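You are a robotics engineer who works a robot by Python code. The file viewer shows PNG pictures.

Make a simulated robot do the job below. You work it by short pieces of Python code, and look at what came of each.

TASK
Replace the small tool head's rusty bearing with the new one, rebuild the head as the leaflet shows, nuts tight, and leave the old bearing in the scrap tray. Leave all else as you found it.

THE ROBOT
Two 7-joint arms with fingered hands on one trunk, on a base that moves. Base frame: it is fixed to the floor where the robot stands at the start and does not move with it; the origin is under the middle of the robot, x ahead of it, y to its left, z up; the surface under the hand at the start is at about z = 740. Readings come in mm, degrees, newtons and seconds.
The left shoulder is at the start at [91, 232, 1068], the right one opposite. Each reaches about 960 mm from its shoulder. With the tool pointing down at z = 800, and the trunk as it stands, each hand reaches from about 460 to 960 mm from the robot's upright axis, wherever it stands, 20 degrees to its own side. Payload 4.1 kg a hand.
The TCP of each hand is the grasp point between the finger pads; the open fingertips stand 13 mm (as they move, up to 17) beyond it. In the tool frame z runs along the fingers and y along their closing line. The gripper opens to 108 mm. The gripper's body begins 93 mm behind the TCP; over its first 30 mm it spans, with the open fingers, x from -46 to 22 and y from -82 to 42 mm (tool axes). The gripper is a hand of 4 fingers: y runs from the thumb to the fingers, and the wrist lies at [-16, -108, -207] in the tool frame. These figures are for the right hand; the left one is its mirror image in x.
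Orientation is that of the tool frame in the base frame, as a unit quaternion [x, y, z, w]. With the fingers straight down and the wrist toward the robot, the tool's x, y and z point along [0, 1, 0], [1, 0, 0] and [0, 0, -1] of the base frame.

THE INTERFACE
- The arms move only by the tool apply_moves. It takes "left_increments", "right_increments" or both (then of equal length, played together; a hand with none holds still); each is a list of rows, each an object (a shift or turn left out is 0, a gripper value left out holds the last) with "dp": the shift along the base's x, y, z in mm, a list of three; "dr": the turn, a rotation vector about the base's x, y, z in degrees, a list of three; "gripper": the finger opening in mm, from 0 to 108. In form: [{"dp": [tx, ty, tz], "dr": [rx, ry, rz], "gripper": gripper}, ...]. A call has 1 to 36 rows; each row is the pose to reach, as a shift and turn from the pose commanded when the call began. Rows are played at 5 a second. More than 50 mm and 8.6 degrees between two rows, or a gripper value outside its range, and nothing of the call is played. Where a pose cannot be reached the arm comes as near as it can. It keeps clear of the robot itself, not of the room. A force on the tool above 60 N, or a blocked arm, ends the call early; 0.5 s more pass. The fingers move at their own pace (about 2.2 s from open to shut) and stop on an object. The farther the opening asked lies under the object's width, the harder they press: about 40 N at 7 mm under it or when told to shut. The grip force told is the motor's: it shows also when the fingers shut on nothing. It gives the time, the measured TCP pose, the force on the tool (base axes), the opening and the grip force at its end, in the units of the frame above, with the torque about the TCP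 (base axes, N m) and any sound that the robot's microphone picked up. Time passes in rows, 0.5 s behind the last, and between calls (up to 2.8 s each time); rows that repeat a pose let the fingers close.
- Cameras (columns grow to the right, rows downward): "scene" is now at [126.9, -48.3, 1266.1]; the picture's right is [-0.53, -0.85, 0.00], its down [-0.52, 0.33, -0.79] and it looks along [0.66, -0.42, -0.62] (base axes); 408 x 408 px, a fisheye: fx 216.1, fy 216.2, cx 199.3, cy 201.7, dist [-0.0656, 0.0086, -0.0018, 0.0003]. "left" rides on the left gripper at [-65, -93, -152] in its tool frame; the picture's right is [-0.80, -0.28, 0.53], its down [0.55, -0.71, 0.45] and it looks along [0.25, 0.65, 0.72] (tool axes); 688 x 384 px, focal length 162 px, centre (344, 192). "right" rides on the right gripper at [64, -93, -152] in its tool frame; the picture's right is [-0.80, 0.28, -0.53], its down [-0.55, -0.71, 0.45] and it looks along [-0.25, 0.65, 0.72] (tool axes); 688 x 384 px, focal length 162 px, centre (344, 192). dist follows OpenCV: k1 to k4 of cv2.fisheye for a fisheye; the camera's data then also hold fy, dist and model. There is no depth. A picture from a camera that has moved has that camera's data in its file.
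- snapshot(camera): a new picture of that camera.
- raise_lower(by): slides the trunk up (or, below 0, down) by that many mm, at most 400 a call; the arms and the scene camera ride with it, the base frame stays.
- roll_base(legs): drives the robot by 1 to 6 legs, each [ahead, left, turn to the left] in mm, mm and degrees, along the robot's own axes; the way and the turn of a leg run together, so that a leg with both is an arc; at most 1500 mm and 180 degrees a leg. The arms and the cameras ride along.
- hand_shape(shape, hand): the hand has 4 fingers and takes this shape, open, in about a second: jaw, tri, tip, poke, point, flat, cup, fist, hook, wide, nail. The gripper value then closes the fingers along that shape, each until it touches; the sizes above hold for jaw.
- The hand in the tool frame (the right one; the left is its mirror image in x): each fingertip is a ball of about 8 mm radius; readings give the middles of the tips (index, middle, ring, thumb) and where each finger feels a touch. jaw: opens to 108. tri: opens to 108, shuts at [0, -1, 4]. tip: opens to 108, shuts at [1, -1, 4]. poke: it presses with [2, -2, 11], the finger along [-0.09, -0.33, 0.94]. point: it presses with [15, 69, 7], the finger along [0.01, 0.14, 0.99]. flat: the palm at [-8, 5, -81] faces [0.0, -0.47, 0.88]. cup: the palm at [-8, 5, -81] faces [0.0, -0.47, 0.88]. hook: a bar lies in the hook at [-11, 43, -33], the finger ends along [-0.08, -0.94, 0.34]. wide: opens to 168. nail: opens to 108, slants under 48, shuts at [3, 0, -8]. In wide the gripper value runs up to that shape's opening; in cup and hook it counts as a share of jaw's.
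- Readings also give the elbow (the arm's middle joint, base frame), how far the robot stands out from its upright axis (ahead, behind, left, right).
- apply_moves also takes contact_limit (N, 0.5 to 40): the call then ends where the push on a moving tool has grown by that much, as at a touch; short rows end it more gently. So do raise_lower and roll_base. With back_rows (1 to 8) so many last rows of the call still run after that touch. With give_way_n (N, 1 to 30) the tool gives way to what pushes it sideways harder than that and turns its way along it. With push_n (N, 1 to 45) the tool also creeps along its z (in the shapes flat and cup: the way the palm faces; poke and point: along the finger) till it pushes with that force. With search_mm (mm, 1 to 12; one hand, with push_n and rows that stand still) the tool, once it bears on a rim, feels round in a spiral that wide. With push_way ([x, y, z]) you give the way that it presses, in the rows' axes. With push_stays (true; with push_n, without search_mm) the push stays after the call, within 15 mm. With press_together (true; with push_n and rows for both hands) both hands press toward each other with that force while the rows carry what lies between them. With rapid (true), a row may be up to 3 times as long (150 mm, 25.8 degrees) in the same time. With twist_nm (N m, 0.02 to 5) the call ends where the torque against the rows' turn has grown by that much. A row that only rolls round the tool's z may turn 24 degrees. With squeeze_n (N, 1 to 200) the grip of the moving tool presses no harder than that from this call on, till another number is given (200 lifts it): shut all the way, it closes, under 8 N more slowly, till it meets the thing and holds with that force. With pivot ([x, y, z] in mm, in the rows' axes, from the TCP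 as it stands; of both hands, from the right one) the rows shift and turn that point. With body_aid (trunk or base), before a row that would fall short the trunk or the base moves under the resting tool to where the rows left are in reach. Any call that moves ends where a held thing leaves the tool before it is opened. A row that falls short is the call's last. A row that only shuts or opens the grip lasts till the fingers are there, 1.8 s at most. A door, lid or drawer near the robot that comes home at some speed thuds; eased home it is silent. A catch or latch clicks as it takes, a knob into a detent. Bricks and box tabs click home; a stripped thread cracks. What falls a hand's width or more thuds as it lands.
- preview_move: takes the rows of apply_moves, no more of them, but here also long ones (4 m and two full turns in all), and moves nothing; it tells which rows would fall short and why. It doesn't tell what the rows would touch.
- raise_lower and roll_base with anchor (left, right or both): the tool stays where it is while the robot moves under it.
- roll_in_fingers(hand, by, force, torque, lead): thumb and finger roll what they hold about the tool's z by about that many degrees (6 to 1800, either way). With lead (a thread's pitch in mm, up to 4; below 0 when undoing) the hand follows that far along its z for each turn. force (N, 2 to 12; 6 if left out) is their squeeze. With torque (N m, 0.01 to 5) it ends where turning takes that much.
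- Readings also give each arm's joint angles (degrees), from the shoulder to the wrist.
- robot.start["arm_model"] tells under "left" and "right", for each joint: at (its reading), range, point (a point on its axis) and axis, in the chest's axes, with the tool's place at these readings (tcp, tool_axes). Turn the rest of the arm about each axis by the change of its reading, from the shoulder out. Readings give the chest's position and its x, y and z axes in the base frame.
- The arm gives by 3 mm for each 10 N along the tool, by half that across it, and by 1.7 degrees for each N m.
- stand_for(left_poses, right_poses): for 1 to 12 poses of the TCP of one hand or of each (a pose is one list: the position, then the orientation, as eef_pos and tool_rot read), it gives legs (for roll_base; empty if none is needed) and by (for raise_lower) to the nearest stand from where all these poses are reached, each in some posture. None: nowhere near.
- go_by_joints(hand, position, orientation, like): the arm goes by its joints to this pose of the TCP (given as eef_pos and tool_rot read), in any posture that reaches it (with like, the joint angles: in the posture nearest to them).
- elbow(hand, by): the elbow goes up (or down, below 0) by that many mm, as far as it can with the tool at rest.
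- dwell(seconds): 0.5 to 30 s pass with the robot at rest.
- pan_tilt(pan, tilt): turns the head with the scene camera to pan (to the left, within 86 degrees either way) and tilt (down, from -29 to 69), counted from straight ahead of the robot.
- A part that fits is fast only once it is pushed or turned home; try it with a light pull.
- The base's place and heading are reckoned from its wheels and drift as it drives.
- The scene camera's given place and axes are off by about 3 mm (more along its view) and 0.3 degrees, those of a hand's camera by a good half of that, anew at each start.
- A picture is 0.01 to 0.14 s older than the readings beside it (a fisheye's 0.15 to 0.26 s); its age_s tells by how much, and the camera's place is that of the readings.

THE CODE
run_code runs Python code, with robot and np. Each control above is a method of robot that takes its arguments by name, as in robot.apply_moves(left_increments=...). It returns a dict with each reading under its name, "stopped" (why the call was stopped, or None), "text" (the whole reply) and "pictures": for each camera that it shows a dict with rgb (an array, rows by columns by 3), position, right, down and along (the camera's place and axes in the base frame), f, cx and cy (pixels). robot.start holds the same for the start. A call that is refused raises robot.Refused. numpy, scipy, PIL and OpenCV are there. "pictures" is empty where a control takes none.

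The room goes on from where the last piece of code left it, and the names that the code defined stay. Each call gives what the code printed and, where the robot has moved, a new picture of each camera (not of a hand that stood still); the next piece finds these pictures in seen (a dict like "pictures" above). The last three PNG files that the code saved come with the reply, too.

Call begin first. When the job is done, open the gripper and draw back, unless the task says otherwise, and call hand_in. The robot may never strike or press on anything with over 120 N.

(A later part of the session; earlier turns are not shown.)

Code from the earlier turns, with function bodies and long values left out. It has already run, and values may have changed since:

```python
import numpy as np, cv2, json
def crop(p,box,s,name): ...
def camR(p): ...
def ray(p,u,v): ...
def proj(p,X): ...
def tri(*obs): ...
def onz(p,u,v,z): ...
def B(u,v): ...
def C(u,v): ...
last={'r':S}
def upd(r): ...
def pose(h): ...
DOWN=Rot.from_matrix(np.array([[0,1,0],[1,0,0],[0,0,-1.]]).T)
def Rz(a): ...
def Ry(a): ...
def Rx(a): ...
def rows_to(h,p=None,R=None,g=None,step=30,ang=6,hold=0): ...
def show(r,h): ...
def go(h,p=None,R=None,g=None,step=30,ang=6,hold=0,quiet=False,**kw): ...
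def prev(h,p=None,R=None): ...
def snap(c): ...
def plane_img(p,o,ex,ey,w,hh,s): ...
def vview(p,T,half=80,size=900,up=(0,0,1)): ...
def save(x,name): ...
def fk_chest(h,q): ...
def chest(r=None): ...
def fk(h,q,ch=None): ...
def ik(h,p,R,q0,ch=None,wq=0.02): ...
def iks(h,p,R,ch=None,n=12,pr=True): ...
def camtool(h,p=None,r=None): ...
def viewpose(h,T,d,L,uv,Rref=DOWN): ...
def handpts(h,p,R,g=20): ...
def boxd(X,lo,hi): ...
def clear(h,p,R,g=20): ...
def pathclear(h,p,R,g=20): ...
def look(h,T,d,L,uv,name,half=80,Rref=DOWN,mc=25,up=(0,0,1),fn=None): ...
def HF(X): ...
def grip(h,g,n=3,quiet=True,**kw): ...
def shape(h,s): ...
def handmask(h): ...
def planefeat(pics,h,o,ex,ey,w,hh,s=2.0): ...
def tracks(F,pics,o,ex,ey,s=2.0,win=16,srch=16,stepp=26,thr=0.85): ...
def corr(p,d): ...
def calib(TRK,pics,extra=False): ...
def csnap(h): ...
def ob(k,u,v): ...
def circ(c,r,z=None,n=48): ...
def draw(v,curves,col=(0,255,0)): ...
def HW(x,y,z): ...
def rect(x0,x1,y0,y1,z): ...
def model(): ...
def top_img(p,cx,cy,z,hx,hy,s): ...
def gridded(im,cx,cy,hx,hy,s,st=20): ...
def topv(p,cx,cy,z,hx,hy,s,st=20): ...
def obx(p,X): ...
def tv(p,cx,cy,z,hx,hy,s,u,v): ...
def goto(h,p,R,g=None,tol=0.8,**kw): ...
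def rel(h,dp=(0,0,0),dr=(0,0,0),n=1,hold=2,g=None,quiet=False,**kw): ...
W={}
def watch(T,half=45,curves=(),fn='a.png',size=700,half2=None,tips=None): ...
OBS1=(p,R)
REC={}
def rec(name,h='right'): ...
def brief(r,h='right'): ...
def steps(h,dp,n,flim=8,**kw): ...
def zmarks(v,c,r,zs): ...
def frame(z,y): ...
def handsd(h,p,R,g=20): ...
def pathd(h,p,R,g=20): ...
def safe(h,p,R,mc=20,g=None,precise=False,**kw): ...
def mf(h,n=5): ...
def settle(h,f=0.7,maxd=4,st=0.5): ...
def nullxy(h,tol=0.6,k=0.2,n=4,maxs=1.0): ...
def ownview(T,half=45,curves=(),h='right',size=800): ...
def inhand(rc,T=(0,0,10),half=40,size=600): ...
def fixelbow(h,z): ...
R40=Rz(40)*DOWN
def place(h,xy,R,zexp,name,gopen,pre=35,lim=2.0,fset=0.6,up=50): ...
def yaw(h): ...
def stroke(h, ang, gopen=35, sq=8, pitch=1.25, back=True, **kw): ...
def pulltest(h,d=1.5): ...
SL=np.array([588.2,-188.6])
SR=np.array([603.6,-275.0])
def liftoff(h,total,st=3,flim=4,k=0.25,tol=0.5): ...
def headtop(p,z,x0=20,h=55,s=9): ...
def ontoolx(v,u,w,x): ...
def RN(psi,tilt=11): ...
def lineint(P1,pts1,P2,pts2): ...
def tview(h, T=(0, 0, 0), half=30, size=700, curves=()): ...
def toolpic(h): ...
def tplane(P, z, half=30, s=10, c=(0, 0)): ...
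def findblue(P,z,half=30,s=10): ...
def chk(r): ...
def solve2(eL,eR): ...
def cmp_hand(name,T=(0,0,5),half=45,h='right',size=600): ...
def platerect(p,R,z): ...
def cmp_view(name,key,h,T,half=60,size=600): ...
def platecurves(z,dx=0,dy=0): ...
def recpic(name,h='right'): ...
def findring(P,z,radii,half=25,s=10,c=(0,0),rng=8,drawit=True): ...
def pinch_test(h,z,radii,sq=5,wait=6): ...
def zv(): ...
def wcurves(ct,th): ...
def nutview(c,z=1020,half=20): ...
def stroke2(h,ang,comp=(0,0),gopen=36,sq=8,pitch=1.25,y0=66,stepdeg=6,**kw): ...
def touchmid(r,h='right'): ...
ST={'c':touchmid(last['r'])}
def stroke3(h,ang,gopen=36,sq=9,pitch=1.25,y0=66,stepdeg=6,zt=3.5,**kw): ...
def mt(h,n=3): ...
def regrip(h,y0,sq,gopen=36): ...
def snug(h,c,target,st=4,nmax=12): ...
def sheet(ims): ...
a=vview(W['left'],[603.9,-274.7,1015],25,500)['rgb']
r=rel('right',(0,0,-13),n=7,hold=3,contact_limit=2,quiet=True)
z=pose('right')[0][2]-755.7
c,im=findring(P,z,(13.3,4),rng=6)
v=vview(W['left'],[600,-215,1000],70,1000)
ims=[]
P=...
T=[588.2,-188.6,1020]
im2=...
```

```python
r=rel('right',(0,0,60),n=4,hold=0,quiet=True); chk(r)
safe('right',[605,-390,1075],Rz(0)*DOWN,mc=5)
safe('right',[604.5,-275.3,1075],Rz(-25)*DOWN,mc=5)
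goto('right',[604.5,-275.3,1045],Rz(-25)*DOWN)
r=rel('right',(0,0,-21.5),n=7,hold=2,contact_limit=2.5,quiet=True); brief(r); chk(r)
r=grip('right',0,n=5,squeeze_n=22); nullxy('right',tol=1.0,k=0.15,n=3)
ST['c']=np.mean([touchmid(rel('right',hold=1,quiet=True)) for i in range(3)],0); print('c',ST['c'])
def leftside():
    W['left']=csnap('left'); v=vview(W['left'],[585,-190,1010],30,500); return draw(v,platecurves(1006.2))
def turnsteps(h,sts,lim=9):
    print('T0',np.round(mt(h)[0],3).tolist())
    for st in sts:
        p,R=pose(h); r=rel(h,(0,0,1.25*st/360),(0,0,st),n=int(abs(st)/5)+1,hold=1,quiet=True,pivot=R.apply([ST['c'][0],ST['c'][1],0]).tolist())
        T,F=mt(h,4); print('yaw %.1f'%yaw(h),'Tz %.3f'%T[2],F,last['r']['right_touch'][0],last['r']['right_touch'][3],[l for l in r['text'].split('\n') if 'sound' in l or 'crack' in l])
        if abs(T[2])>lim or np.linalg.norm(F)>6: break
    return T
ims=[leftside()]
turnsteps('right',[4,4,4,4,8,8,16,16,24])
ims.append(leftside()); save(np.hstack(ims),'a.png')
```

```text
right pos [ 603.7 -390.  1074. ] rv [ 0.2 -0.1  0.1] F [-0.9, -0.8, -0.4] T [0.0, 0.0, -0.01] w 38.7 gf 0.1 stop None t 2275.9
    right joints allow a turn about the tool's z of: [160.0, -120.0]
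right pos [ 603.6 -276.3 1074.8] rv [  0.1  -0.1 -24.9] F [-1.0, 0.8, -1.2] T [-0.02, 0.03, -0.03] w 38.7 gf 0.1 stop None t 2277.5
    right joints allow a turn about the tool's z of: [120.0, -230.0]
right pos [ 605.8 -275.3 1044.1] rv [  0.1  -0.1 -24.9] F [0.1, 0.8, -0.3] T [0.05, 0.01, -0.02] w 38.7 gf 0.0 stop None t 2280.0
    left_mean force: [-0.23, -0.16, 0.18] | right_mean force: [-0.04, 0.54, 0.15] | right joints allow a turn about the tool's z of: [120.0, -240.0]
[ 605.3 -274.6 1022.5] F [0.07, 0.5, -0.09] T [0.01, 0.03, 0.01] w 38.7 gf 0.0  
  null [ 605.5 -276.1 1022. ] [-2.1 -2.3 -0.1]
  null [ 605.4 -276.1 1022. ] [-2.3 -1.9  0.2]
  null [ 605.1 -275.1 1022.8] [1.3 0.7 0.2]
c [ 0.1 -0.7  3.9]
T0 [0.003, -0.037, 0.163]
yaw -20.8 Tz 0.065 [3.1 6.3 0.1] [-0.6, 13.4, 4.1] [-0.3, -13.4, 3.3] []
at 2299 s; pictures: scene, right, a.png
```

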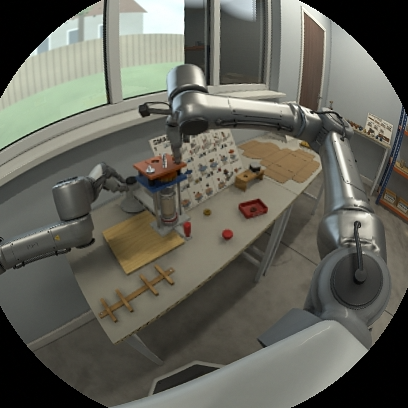

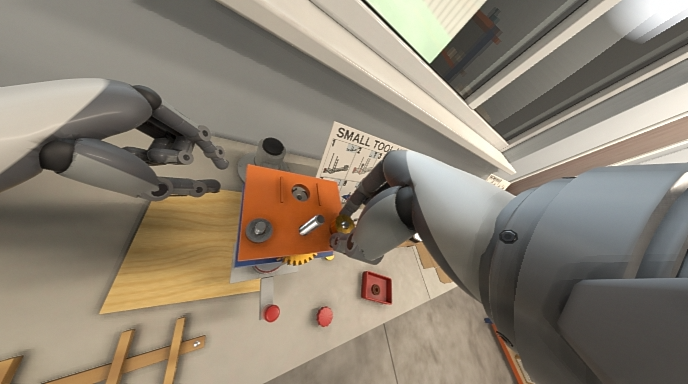

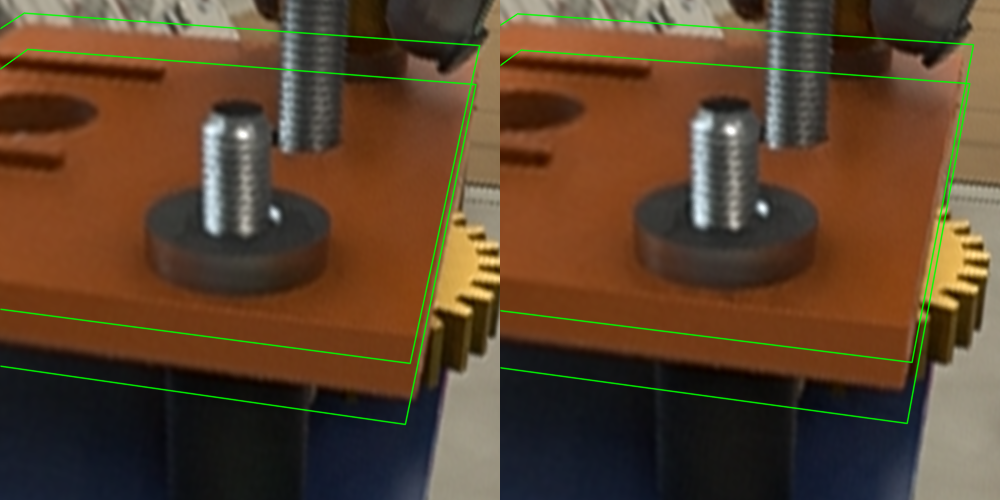

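```python
nullxy('right',tol=1.0,k=0.12,n=4)
def turnsteps(h,sts,lim=9):
    for st in sts:
        p,R=pose(h); r=rel(h,(0,0,1.25*st/360),(0,0,st),n=int(abs(st)/5)+1,hold=1,quiet=True,pivot=R.apply([ST['c'][0],ST['c'][1],0]).tolist())
        T,F=mt(h,4); print('yaw %.1f'%yaw(h),'Tz %.3f'%T[2],F,last['r']['right_touch'][0],last['r']['right_touch'][3],[l for l in r['text'].split('\n') if 'sound' in l or 'crack' in l])
        if abs(T[2])>lim: break
        if np.hypot(*F[:2])>2.5: rel(h,np.array([F[0],F[1],0])*0.1,hold=1,quiet=True)
        if np.linalg.norm(F)>8: break
    return T
ims=[leftside()]
turnsteps('right',[4,4,4,4,8,8,16,16,20])
ims.append(leftside()); save(np.hstack(ims),'a.png')
```

```text
null [ 605.1 -272.9 1023.7] [ 2.7  5.6 -0.1]
  null [ 605.2 -272.7 1023.6] [1.2 4.9 0.2]
  null [ 605.3 -272.4 1023.5] [ 1.2  3.4 -0. ]
  null [ 605.3 -272.3 1022.8] [2.5 2.5 0. ]
yaw -17.1 Tz -0.017 [-0.6  1.4 -0.1] [0.0, 11.8, 3.6] [0.0, -13.4, 2.7] []
yaw -13.1 Tz -0.078 [-0.3  1.6 -0.1] [0.7, 12.8, 5.0] [0.3, -14.0, 2.6] []
yaw -9.1 Tz -0.070 [-0.7  1.8 -0. ] [-0.1, 12.7, 3.9] [0.0, -14.0, 3.9] []
yaw -4.9 Tz -0.110 [-1.6  2.3  0.1] [0.4, 11.8, 4.0] [0.0, -14.9, 3.1] []
yaw 2.8 Tz -0.060 [-1.1  1.  -0.2] [-0.7, 12.5, 3.2] [0.3, -15.3, 2.7] []
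yaw 11.0 Tz -0.110 [-2.   1.9  0. ] [-0.7, 12.4, 3.8] [-1.2, -15.1, 3.2] []
yaw 26.9 Tz -0.107 [-3.6 -0.7  0.1] [0.7, 11.9, 4.0] [-1.6, -14.7, 3.1] []
yaw 42.9 Tz -0.110 [-1.6 -2.1  0.1] [-0.8, 11.7, 4.2] [-0.8, -14.7, 3.1] []
yaw 62.7 Tz -0.107 [-3.2 -0.9  0.1] [-0.2, 10.1, 4.9] [-0.6, -15.3, 3.0] []
at 2342 s; pictures: scene, right, a.png
```

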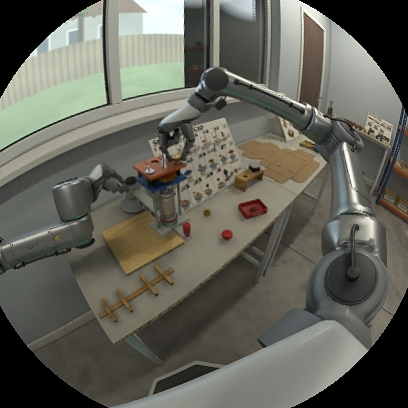

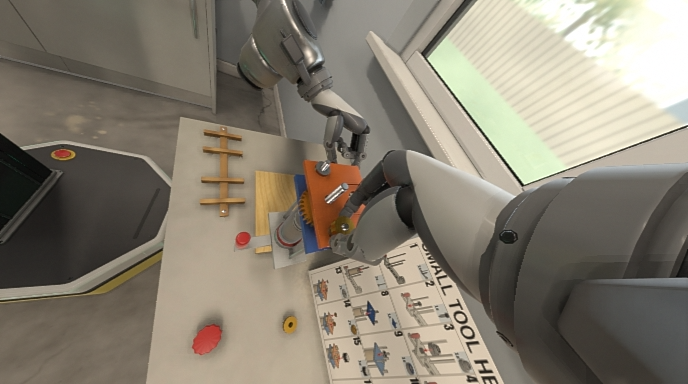

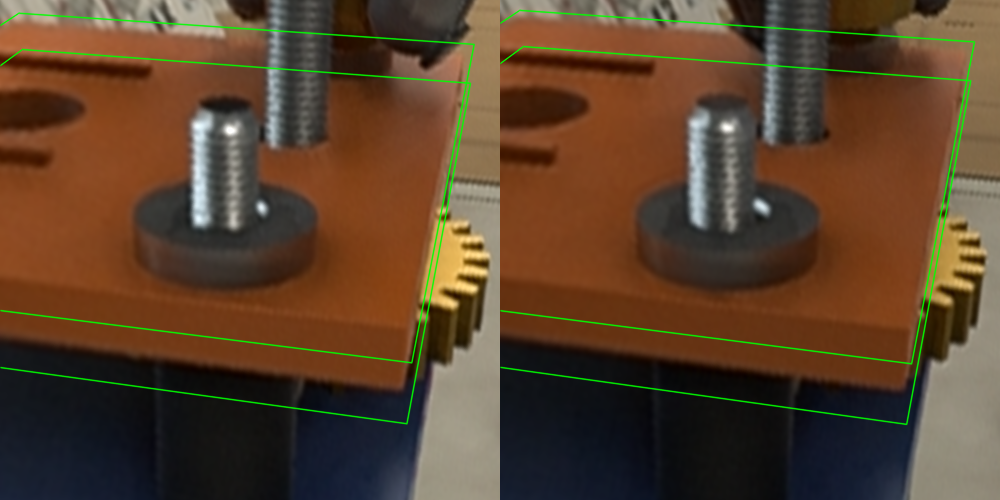

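```python
ST['c']=touchmid(last['r']); ims=[]
for i in range(3):
    r=stroke3('right',96,y0=-30,sq=14,stepdeg=5); T,F=mt('right',3); print(np.round(T,3).tolist())
    ims.append(leftside())
    if np.linalg.norm(F)>6: break
save(np.hstack(ims),'a.png')
```

```text
c [-0.8  0.9  3.7] [-1.6  1.   3.5] F0 [ 0.6 -0.1 -0.1] yaw 66 [ 600.8 -275.4 1023.6] F [-4.89, 3.45, 0.05] T [0.01, 0.05, -0.02] w 22.8 gf 14.4  
[0.01, -0.003, -0.047]
at 2357 s; pictures: scene, right, a.png
```

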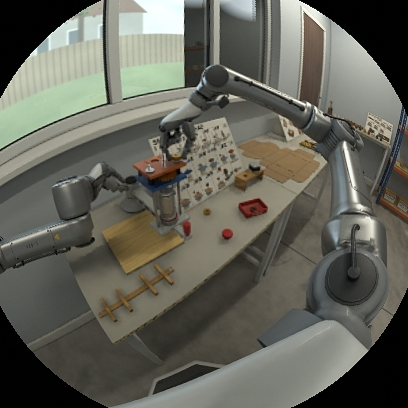

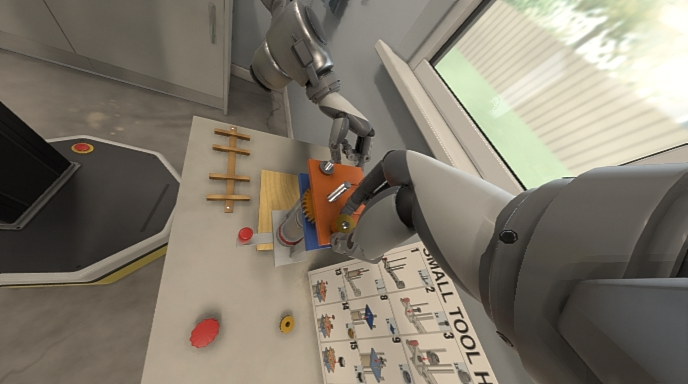

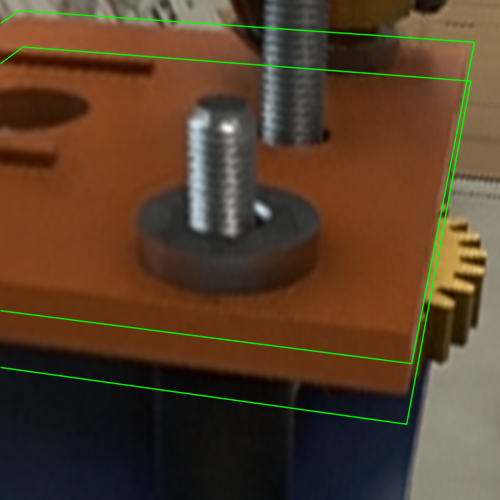

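```python
def stroke4(h,ang,y0,gopen=36,sq=9,pitch=1.25,parts=3,stepdeg=5,lim=9,**kw):
    grip(h,gopen,n=2)
    p,R=pose(h); c=ST['c']; a=y0-yaw(h)
    d=R.apply([c[0]*0.7,(c[1]+0.4)*0.7,0]); d[2]=0
    r=rel(h,d,(0,0,a),n=int(abs(a)/8)+1,hold=2,quiet=True)
    if r['stopped']: show(r,h); raise RuntimeError('stop')
    r=grip(h,0,n=4,squeeze_n=sq); cs=[touchmid(r,h)]
    F=mf(h,4); cs.append(touchmid(last['r'],h)); out=[]
    for k in range(parts):
        c0=np.mean([c for c in cs[-3:] if c is not None],0); p,R=pose(h)
        d=np.array([F[0],F[1],0])*0.17 if np.hypot(*F[:2])>0.8 else np.zeros(3); d*=min(1,1/(np.linalg.norm(d)+1e-6))
        r=rel(h,d+[0,0,pitch*ang/360/parts],(0,0,ang/parts),n=int(abs(ang/parts)/stepdeg)+1,hold=4,quiet=True,pivot=R.apply([c0[0]*0.7,c0[1]*0.7,0]).tolist(),**kw)
        F=np.array(r.get(h+'_mean force',r[h+'_ft_force'])); cs.append(touchmid(r,h)); out.append((round(float(np.hypot(*F[:2])),1),r[h+'_wrist_torque'][2]))
        if r['stopped'] or abs(r[h+'_wrist_torque'][2])>lim: break
    ST['c']=np.mean([c for c in cs[-2:] if c is not None],0)+pose(h)[1].inv().apply(F)*0.15
    print(out,'yaw %.0f'%yaw(h),pose(h)[0],'tz',touchmid(r,h),r['stopped'] or '')
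    return r
ims=[]
for i in range(3):
    r=stroke4('right',96,-30,sq=9)
    ims.append(leftside())
save(np.hstack(ims),'a.png')
```

```text
[(1.4, 0.0), (1.0, -0.06), (1.8, -0.07)] yaw 66 [ 604.2 -274.9 1023.9] tz [-0.4 -0.1  4. ] 
[(0.2, -0.03), (2.5, -0.04), (1.6, -0.01)] yaw 66 [ 603.9 -274.8 1024.4] tz [ 0.4 -0.   3.8] 
[(2.0, 0.0), (0.8, -0.03), (1.0, 0.0)] yaw 66 [ 602.7 -274.1 1024.5] tz [-0.6 -0.3  3.6]
at 2406 s; pictures: scene, a.png
```

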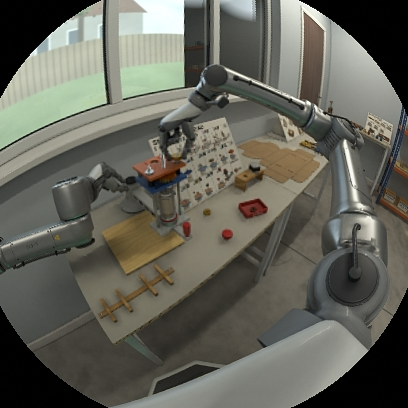

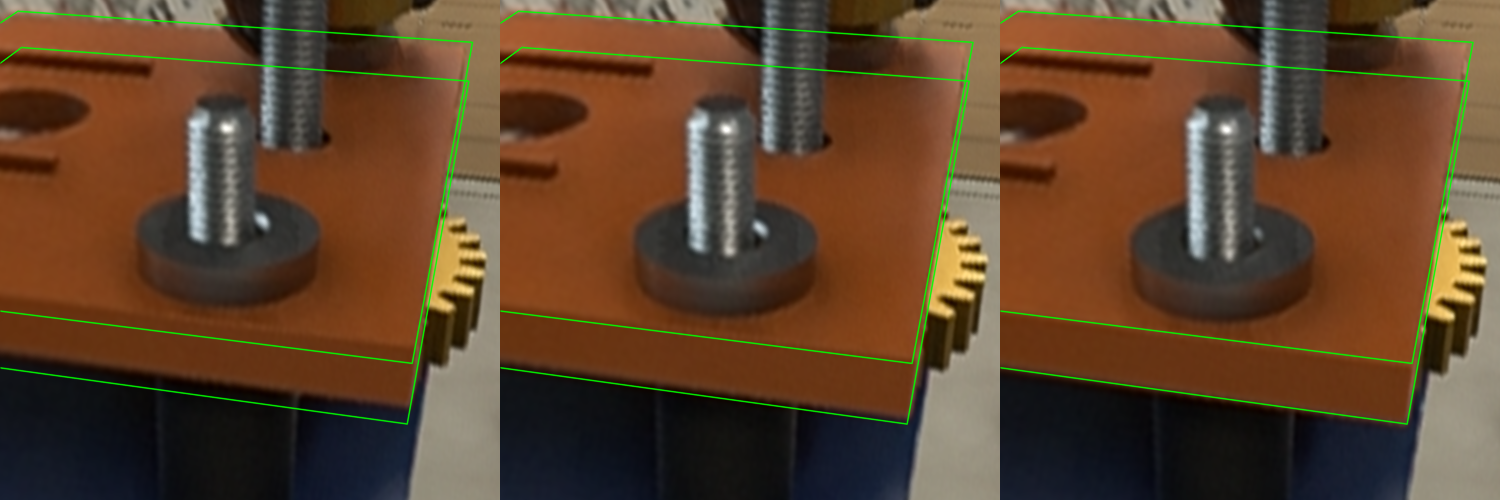

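```python
r=grip('right',38,n=4)
r=rel('right',(0,0,25),n=5,hold=1,contact_limit=2.5,quiet=True); chk(r)
r=rel('right',(0,0,30),n=3,hold=1,quiet=True); chk(r)
safe('right',[610,-400,1060],R40,mc=5)
safe('right',[628.5,-396.0,800],R40,mc=5)
goto('right',[628.5,-396.0,768],R40)
r=rel('right',(0,0,-14),n=7,hold=3,contact_limit=2,quiet=True); brief(r); print(r.get('right_touch'))
P=toolpic('right'); z=pose('right')[0][2]-755.7
c,im=findring(P,z,(13.3,4),rng=6); print(z,c)
p,R=pose('right'); r=rel('right',R.apply([c[0]-0.1,c[1]-0.5,0])+[0,0,min(0,753.5-p[2])],n=2,hold=3,contact_limit=2,quiet=True); brief(r)
P=toolpic('right'); c,im=findring(P,-2.3,(13.3,4),rng=6); print(c)
assert np.linalg.norm(c-[0.2,0.6])<1.7
r=grip('right',0,n=6,squeeze_n=8); brief(r); print(r.get('right_touch'))
r=rel('right',(0,0,8),n=2,hold=3,quiet=True); brief(r); print(r.get('right_touch'))
P=toolpic('right'); c,im2=findring(P,-2.3,(13.3,4),rng=6); print(c)
save(np.hstack([im,im2]),'a.png')
```

```text
right pos [ 610.8 -397.7 1059.5] rv [ 0.1  0.2 39.8] F [0.2, 0.3, 0.4] T [-0.02, 0.02, 0.04] w 38.8 gf 0.0 stop None t 2412.3
    right joints allow a turn about the tool's z of: [200.0, -80.0]
right pos [ 626.5 -398.3  801.4] rv [-0.2  0.2 39.8] F [0.0, -0.1, 0.6] T [0.01, 0.03, 0.01] w 38.8 gf 0.1 stop None t 2414.7
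    right joints allow a turn about the tool's z of: [160.0, -170.0]
right pos [ 626.9 -394.6  768.4] rv [ 0.  -0.5 39.8] F [-0.4, 0.1, -0.3] T [-0.01, 0.01, 0.01] w 38.8 gf 0.0 stop None t 2417.1
    left_mean force: [0.2, -0.32, 0.5] | right_mean force: [-0.4, 0.03, 0.06] | right joints allow a turn about the tool's z of: [160.0, -170.0]
[ 626.4 -395.5  754.9] F [-0.08, -0.08, -0.09] T [-0.03, 0.02, 0.0] w 38.8 gf 0.0  
None
-0.8000000000000682 [-1.   0.8]
[ 626.9 -395.   752.9] F [-0.02, 0.25, 0.14] T [0.01, 0.04, 0.0] w 38.8 gf 0.2  
[-0.4  0.8]
[ 626.9 -395.   752.8] F [0.08, 0.2, 0.07] T [-0.03, 0.0, -0.02] w 22.5 gf 7.6  
[[-0.2, 11.7, 4.1], None, None, [-1.1, -13.8, 3.3]]
[ 628.  -396.2  760.6] F [0.08, 0.13, -0.74] T [-0.03, -0.02, 0.0] w 22.4 gf 8.5  
[[-0.4, 12.2, 4.0], None, None, [-1.2, -14.1, 3.0]]
[0.  0.6]
at 2425 s; pictures: scene, right, a.png
```

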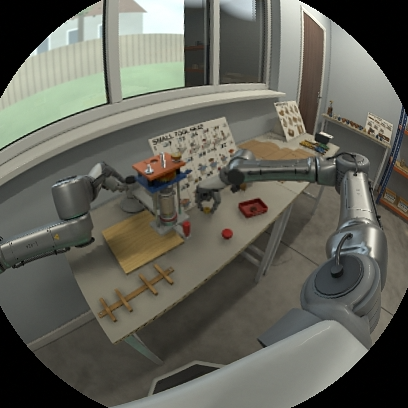

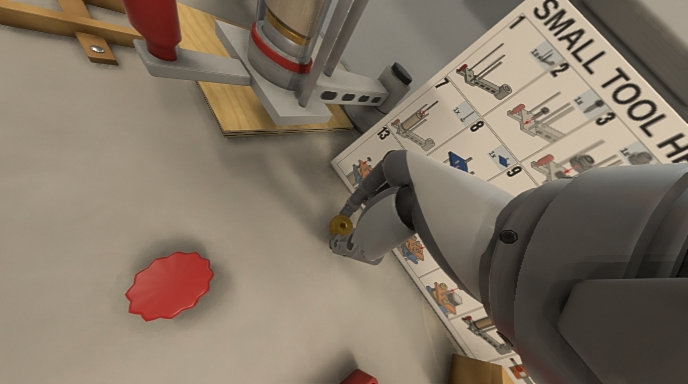

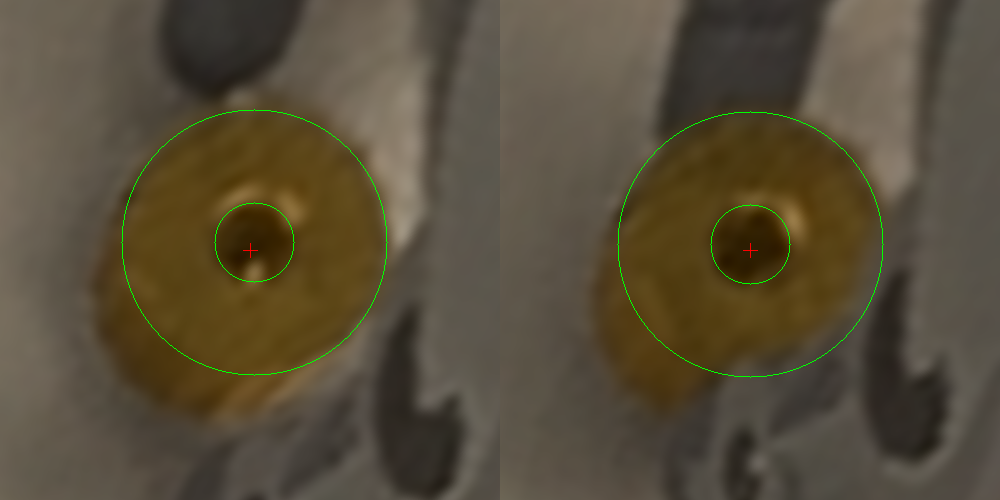

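```python
R35=Rz(35)*DOWN
chk(go('right',[622,-400,850],R40,step=18,quiet=True))
chk(go('right',[600,-380,1090],R35,step=22,quiet=True))
chk(go('right',[588.3,-188.5,1090],R35,step=20,quiet=True))
goto('right',[588.3,-188.5,1044.5],R35)
watch([588.2,-188.6,1034],half=24)
```

```text
right pos [ 589.3 -188.7 1044.6] rv [ 0.1 -0.1 35. ] F [0.0, -0.1, -0.5] T [-0.03, -0.02, 0.0] w 23.3 gf 8.2 stop None t 2434.9
    left_mean force: [-0.1, 0.08, 0.01] | right_mean force: [-0.16, -0.17, -0.36] | right_touch: [[0.4, 12.0, 4.5], -, -, [-1.3, -14.1, 2.5]] | right joints allow a turn about the tool's z of: [180.0, -190.0]
at 2435 s; pictures: scene, right, a.png
```

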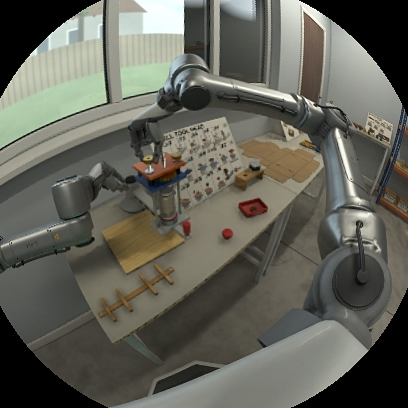

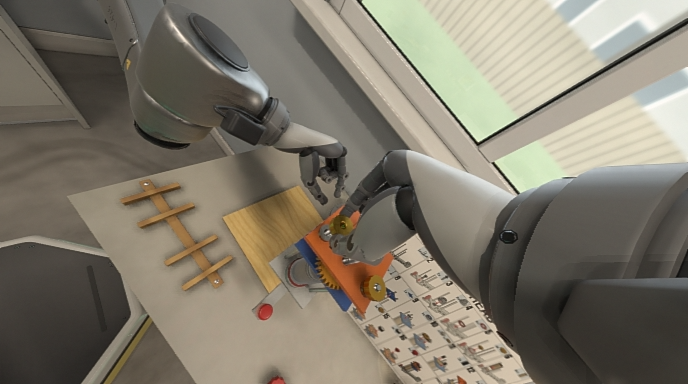

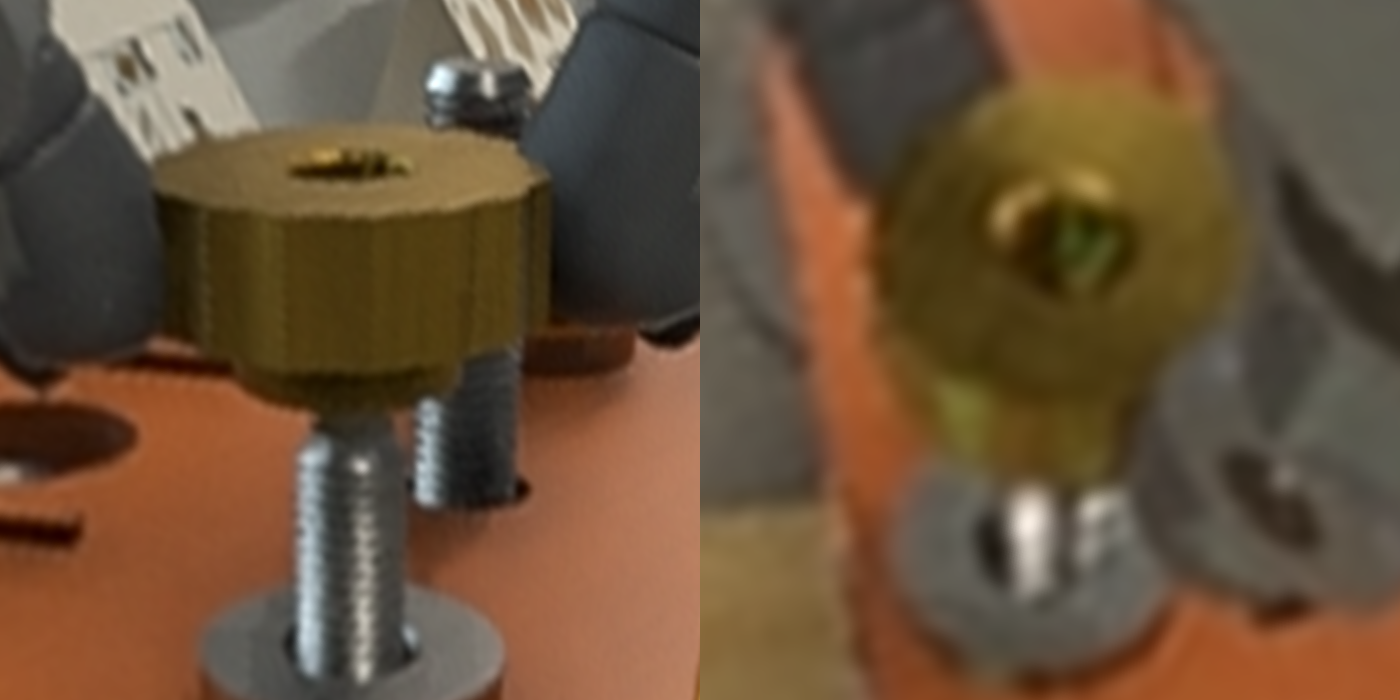

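```python
d=solve2(0.2,-0.7)
r=chk(rel('right',d,n=1,hold=2,quiet=True))
r=rel('right',(0,0,-11),n=11,hold=3,contact_limit=2.0,quiet=True); brief(r); print(r.get('right_touch'))
nullxy('right',tol=0.7,k=0.25,n=3)
for i in range(9):
    r=rel('right',(0,0,-0.8),n=1,hold=5,quiet=True); brief(r); F=np.array(r['right_mean force'])
    if F[2]>1.0: break
    if np.hypot(*F[:2])>0.9: rel('right',[F[0]*0.2,F[1]*0.2,0],hold=1,quiet=True)
watch([588.2,-188.6,1024],half=24)
```

```text
axes [[-0.9, -0.43], [0.01, -1.0]] shift [-0.6  0.7]
[ 589.6 -187.3 1033.5] F [-0.54, -0.5, -0.31] T [-0.02, 0.03, -0.03] w 23.3 gf 8.8  
[[0.2, 12.3, 4.4], None, None, [-1.6, -15.7, 2.7]]
  null [ 589.7 -187.4 1033.5] [-0.4 -0.2 -0.7]
[ 589.3 -187.2 1032.6] F [-0.2, 0.0, -0.39] T [-0.04, 0.01, 0.0] w 23.3 gf 8.3  
[ 589.3 -187.2 1032.6] F [0.08, 0.03, -0.43] T [0.0, 0.0, -0.01] w 23.3 gf 8.5  
[ 590.2 -186.5 1032.1] F [-0.63, -0.23, -0.18] T [-0.01, 0.01, 0.03] w 23.5 gf 7.7  
[ 588.7 -186.9 1031. ] F [-0.3, -1.39, -0.26] T [-0.06, -0.03, 0.0] w 23.5 gf 8.2  
[ 588.4 -188.  1029.6] F [-1.11, 0.32, 0.02] T [0.01, 0.0, -0.01] w 22.7 gf 8.3  
[ 588.2 -188.  1029.4] F [-0.83, -1.0, 1.2] T [-0.01, 0.02, 0.01] w 21.7 gf 7.8
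at 2453 s; pictures: scene, right, a.png
```

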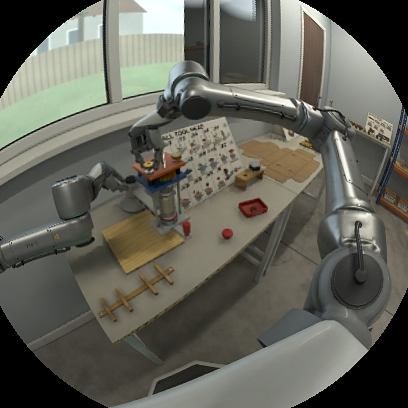

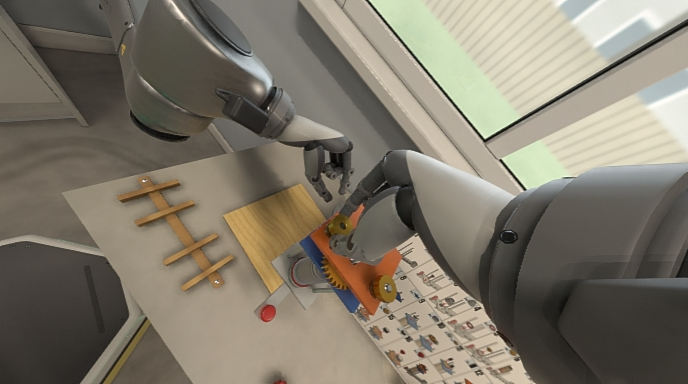

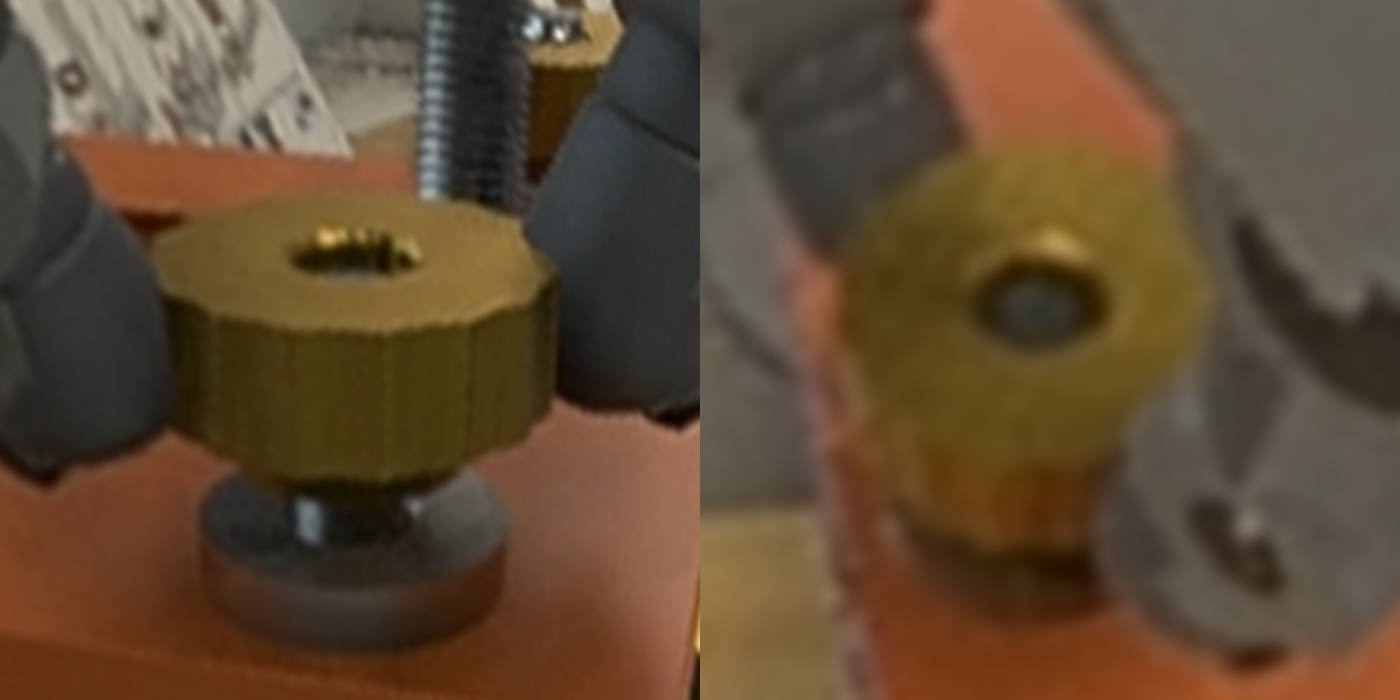

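```python
ims=[nutview(SL)]
r=stroke('right',-65,back=False,twist_nm=0.12); ST['c']=touchmid(r)
for i in range(7):
    r=stroke4('right',-96,66,sq=9,lim=0.1)
    if i==2: ims.append(nutview(SL))
    if r['stopped'] or abs(r['right_wrist_torque'][2])>0.1: break
ims.append(nutview(SL)); save(np.hstack(ims),'a.png'); print(last['r']['right_elbow'],last['r']['right_joint angles'])
```

```text
yaw -30 [ 588.  -187.9 1029.5] F [-1.08, -2.81, -0.05] T [-0.03, -0.03, 0.06] w 21.7 gf 7.6  
[(2.1, 0.03), (1.8, 0.05), (3.3, 0.02)] yaw -30 [ 588.6 -190.1 1030.2] tz [-0.2 -2.   4. ] 
[(2.3, 0.02), (1.0, 0.02), (2.5, -0.02)] yaw -30 [ 586.9 -190.2 1030.1] tz [ 0.  -1.   3.7] 
[(1.9, 0.05), (1.1, 0.0), (1.0, 0.03)] yaw -30 [ 586.6 -188.5 1028.2] tz [0.5 0.8 4. ] 
[(2.1, 0.02), (1.0, 0.02), (2.5, 0.01)] yaw -30 [ 589.  -188.7 1028.5] tz [ 0.2 -0.4  3.6] 
[(1.5, 0.03), (2.2, 0.03), (2.1, 0.0)] yaw -30 [ 588.  -189.  1028.9] tz [ 0.3 -1.5  3.5] 
[(1.9, 0.04), (1.6, 0.06), (0.8, 0.0)] yaw -30 [ 587.8 -190.6 1028.2] tz [ 0.6 -0.5  3.6] 
[(1.8, 0.02), (0.7, 0.01), (2.6, 0.03)] yaw -30 [ 588.7 -190.3 1026.9] tz [-0.5 -1.7  3.3] 
[359.0, -467.8, 1225.9] [103.2, 66.3, -78.9, 128.9, 78.0, -98.2, 111.9]
at 2572 s; pictures: scene, right, a.png
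```

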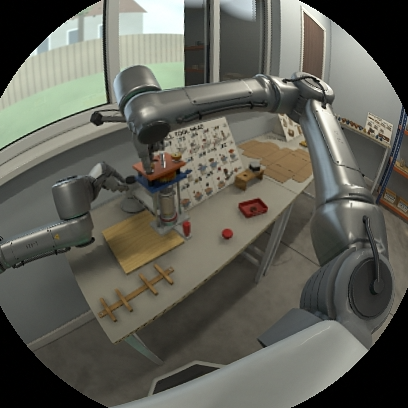

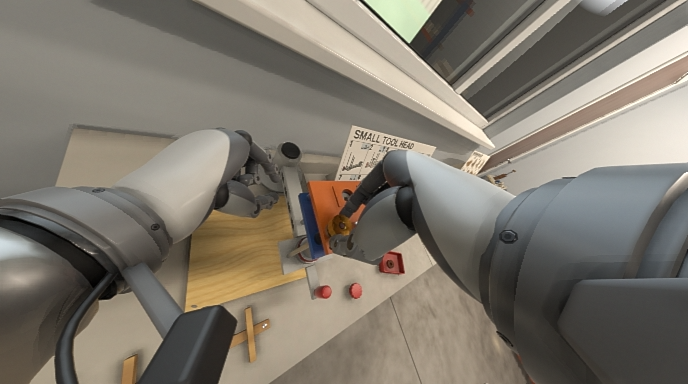

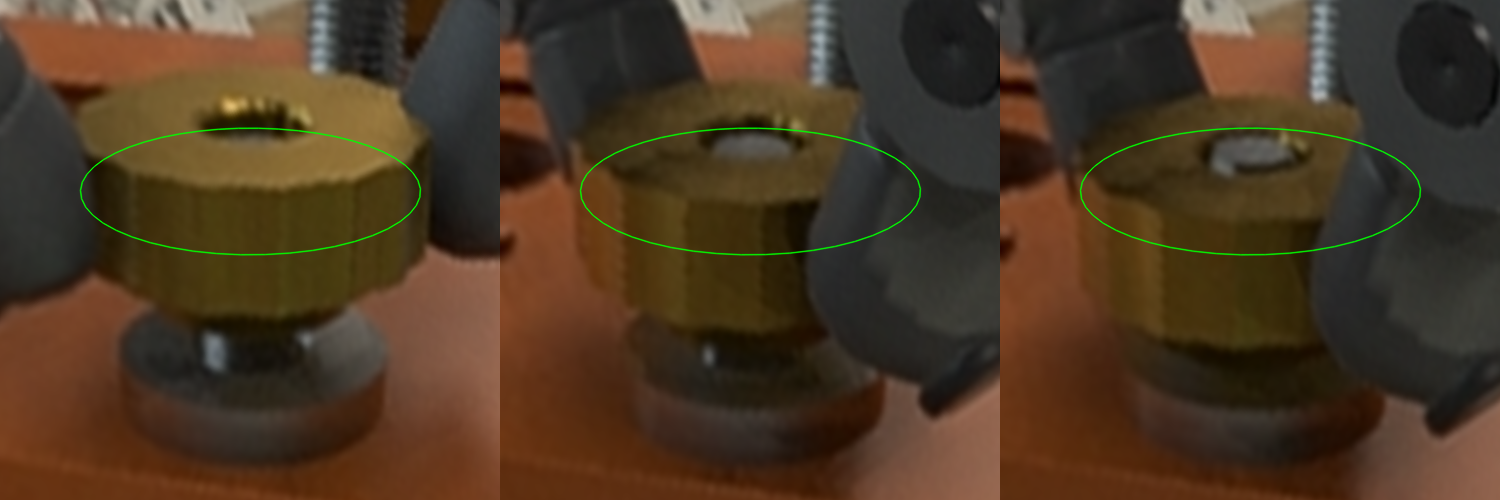

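```python
fixelbow('right',1180); print(handsd('right',*pose('right'),30))
ims=[]
for i in range(8):
    r=stroke4('right',-96,66,sq=9,lim=0.1)
    if i in (3,6): ims.append(nutview(SL))
    if r['stopped'] or abs(r['right_wrist_torque'][2])>0.1: break
ims.append(nutview(SL)); save(np.hstack(ims),'a.png'); print(last['r']['right_elbow'],last['r']['right_joint angles'])
```

```text
elbow [378.3, -471.8, 1178.4] [92.6, 63.5, -65.5, 128.6, 75.0, -107.1, 109.9] [588.4, -190.4, 1028.9]
58.136925892933405
[(3.4, 0.01), (0.8, 0.02), (1.8, 0.05)] yaw -30 [ 587.6 -188.4 1027.9] tz [-0.1 -0.2  4. ] 
[(1.0, 0.02), (0.3, 0.04), (2.9, 0.02)] yaw -30 [ 587.7 -189.4 1027.3] tz [-0.4 -1.8  3.8] 
[(0.8, 0.01), (0.1, 0.03), (0.4, 0.02)] yaw -30 [ 587.4 -189.7 1026.4] tz [1.2 0.3 3.8] 
[(1.9, 0.03), (1.4, 0.01), (1.2, 0.06)] yaw -30 [ 588.3 -189.8 1027.4] tz [-0.1  1.6  3.5] 
[(0.8, 0.03), (0.5, 0.05), (2.4, 0.04)] yaw -30 [ 589.  -188.3 1025.3] tz [-0.1 -0.4  3.5] 
[(0.4, -0.03), (1.3, 0.02), (1.6, 0.06)] yaw -30 [ 588.8 -190.2 1025.6] tz [-0.2 -1.2  3.5] 
[(2.1, 0.02), (1.6, 0.07), (1.3, 0.06)] yaw -30 [ 588.  -188.3 1024.4] tz [ 0.5 -0.5  3.2] 
[(0.9, 0.09), (1.1, 0.13)] yaw 2 [ 586.7 -188.7 1024.9] tz [-0.1 -0.8  3.1] 
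[324.2, -513.5, 1199.6] [96.1, 74.2, -72.9, 131.3, 74.9, -79.3, 79.6]
at 2698 s; pictures: scene, right, a.png
```

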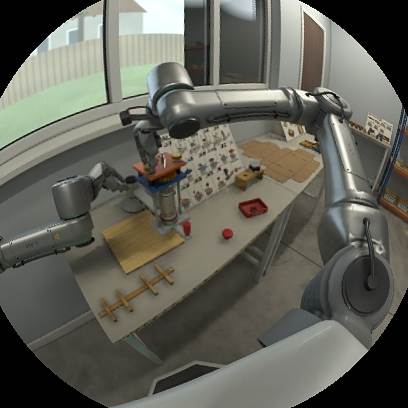

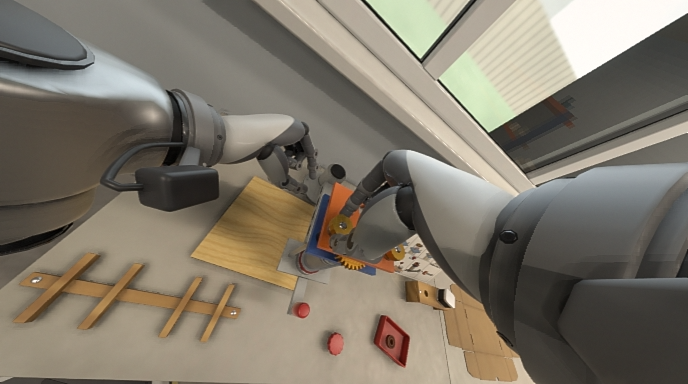

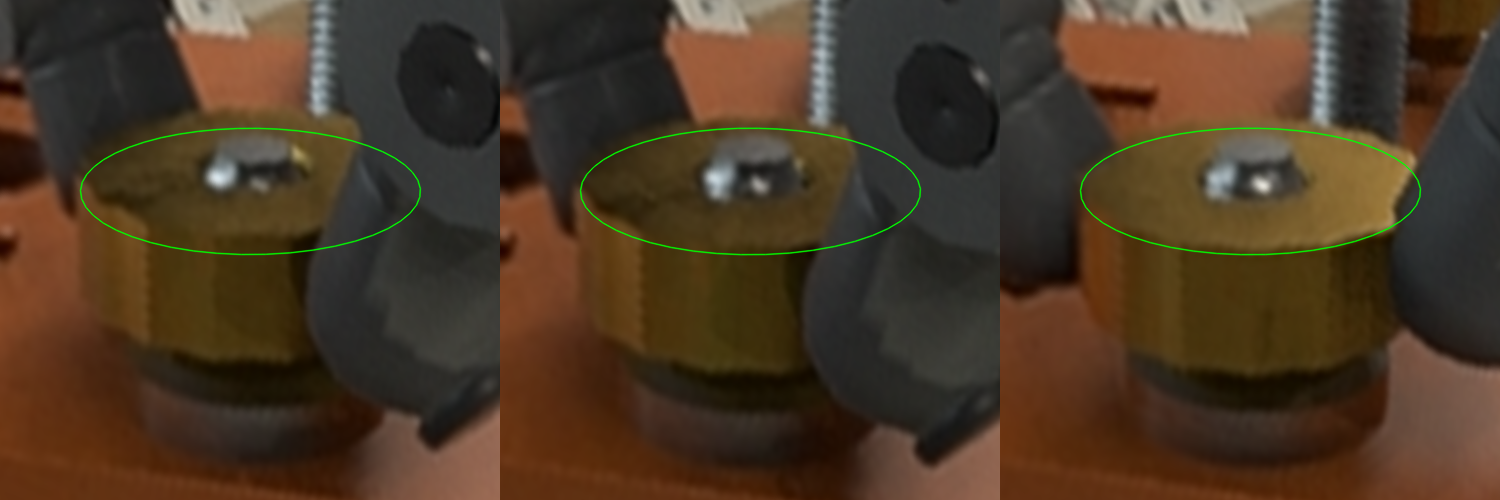

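```python
def nutcmp(c,key='motor_free',half=18):
    T=[c[0],c[1],1020]; W['left']=csnap('left')
    return np.hstack([draw(vview(P,T,half,600),[circ([*T[:2],1028],3)]) for P in (REC[key]['oth'],W['left'])])
print(np.round(mt('right',4)[0],3).tolist())
regrip('right',45,18)
T=turnsteps('right',[-5]*8,lim=0.2)
save(nutcmp(SL),'a.png')
```

```text
[0.018, -0.012, 0.082]
  null [ 589.5 -188.7 1024.7] [2.3 0.1 0.2]
  null [ 589.5 -188.7 1024.7] [ 2.1  0.1 -0.1]
  null [ 589.5 -188.1 1025.9] [-1.9  0.3  0. ]
c [-0.  -1.6  3.5]
yaw 40.1 Tz 0.078 [ 1.6  0.  -0. ] [0.8, 11.5, 4.1] [-1.2, -14.9, 3.1] []
yaw 35.4 Tz 0.062 [ 3.   2.2 -1.8] [1.1, 12.7, 4.4] [-0.4, -14.5, 3.1] []
yaw 30.2 Tz 0.073 [1.3 0.8 0.1] [0.8, 11.9, 3.3] [-0.6, -13.7, 2.9] []
yaw 25.2 Tz 0.065 [1.2 0.1 0.1] [0.6, 11.7, 3.6] [-0.9, -14.0, 3.5] []
yaw 20.2 Tz 0.070 [ 1.7  0.2 -0.1] [0.6, 12.0, 4.0] [-1.6, -13.7, 2.8] []
yaw 15.2 Tz 0.062 [ 1.5  0.3 -0.1] [1.0, 12.2, 4.3] [-0.2, -13.8, 3.6] []
yaw 10.0 Tz 0.083 [ 1.9 -0.1  0. ] [1.5, 12.4, 3.8] [-0.8, -13.6, 3.1] []
yaw 5.3 Tz 0.068 [ 1.7  0.3 -0.1] [1.3, 11.7, 4.4] [-1.8, -14.7, 2.7] []
at 2743 s; pictures: scene, right, a.png
```

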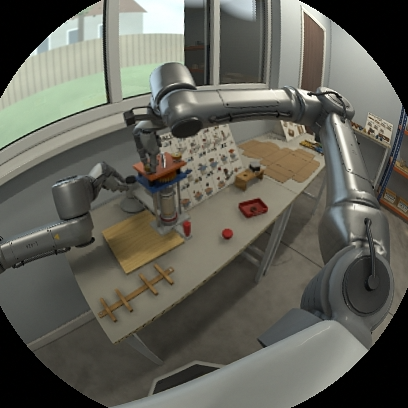

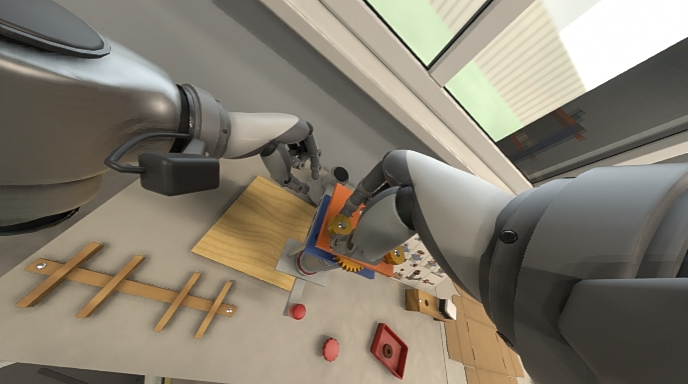

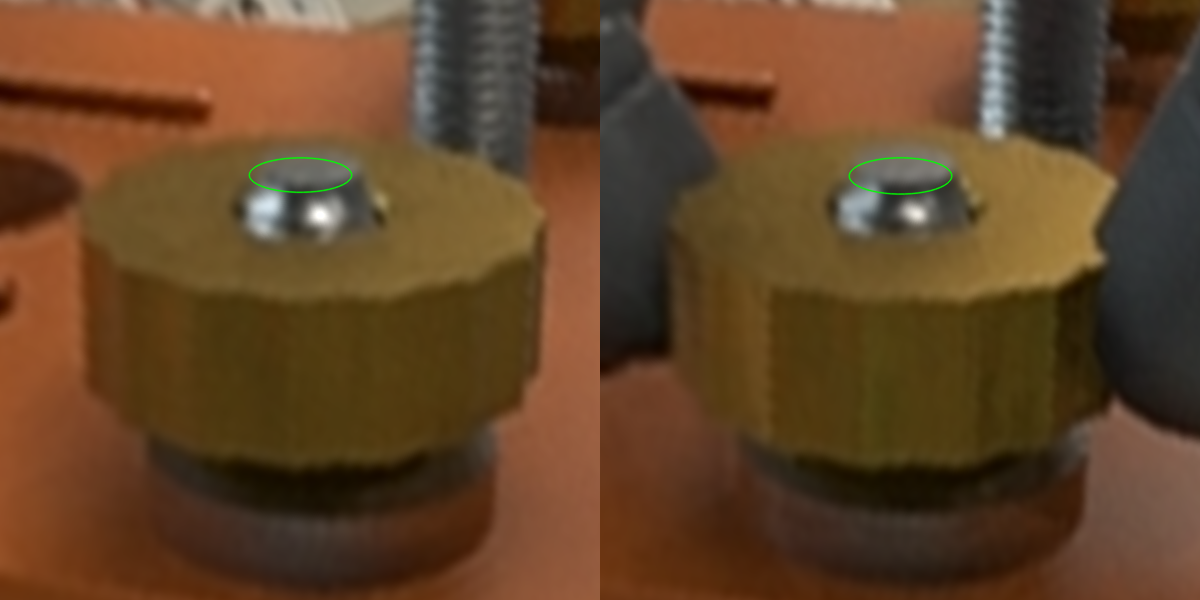

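```python
NP={'L':np.array([588.5,-188.8]),'R':np.array([604.3,-275.2])}
def tonut(k,y0=66,z=1023.8,sq=16):
    grip('right',38,n=4)
    r=rel('right',(0,0,25),n=5,hold=1,contact_limit=2.5,quiet=True); chk(r)
    chk(rel('right',(0,0,30),n=3,hold=0,quiet=True))
    chk(go('right',[*NP[k],1078],Rz(y0)*DOWN,step=20,quiet=True))
    fixelbow('right',1170)
    r=go('right',[*NP[k],1045],Rz(y0)*DOWN,hold=2,quiet=True)
    r=rel('right',(0,0,z-pose('right')[0][2]),n=7,hold=2,contact_limit=2.5,quiet=True); chk(r)
    r=grip('right',0,n=5,squeeze_n=sq); nullxy('right',tol=1.2,k=0.12,n=2)
    ST['c']=np.mean([touchmid(rel('right',hold=1,quiet=True)) for i in range(3)],0); print('c',ST['c'])
def both():
    W['left']=csnap('left'); v=vview(W['left'],[600,-215,1005],65,800); return draw(v,platecurves(1006.2))
tonut('R')
T=turnsteps('right',[-16]*6,lim=0.2)
if abs(T[2])<0.2:
    regrip('right',66,16); T=turnsteps('right',[-16]*6,lim=0.2)
save(both(),'a.png'); save(nutcmp(SR),'b.png')
```

```text
null [ 603.1 -274.6 1024.5] [-0.3  1.9  0.1]
  null [ 603.1 -274.6 1024.5] [-0.2  2.  -0.1]
c [ 0.2 -0.4  3.5]
yaw 50.1 Tz 0.083 [1.7 0.8 0. ] [-1.3, 12.2, 3.7] [0.7, -15.3, 3.2] []
yaw 34.1 Tz 0.018 [ 3.1  1.1 -0.1] [1.5, 13.1, 5.4] [0.1, -14.1, 3.2] []
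yaw 18.0 Tz 0.082 [ 2.4  1.  -0. ] [1.3, 13.4, 4.7] [0.0, -13.4, 3.4] []
yaw 2.1 Tz 0.085 [2.4 0.5 0.2] [0.6, 12.6, 4.2] [-0.6, -13.8, 2.5] []
yaw -13.6 Tz 0.095 [3.  2.  0.4] [-1.0, 13.2, 4.1] [0.3, -13.8, 3.0] []
yaw -29.7 Tz 0.130 [ 6.8  1.7 -0.2] [-0.7, 14.3, 3.6] [-0.1, -13.5, 2.9] []
  null [ 604.  -273.7 1023.9] [-0.1  0.   0.1]
c [-0.9 -2.1  3.7]
yaw 50.0 Tz 0.095 [0.4 1.2 0.1] [0.4, 10.7, 4.6] [-1.0, -15.5, 3.1] []
yaw 34.2 Tz 0.118 [ 0.8 -0.1  0.1] [0.3, 10.8, 3.8] [-1.3, -14.8, 3.4] []
yaw 18.0 Tz 0.133 [1.5 0.6 0.6] [0.0, 10.5, 4.2] [-1.2, -14.5, 2.7] []
yaw 2.3 Tz 0.083 [-1.9 -0.8  0.6] [0.7, 11.8, 4.2] [-0.8, -16.5, 2.3] []
yaw -13.6 Tz 0.152 [ 1.  -0.1  0.6] [0.7, 10.8, 3.8] [0.0, -14.4, 2.4] []
yaw -29.8 Tz 0.165 [-1.6  0.9  0.3] [1.7, 11.0, 2.7] [-0.4, -16.2, 3.3] []
at 2820 s; pictures: scene, right, a.png, b.png
```

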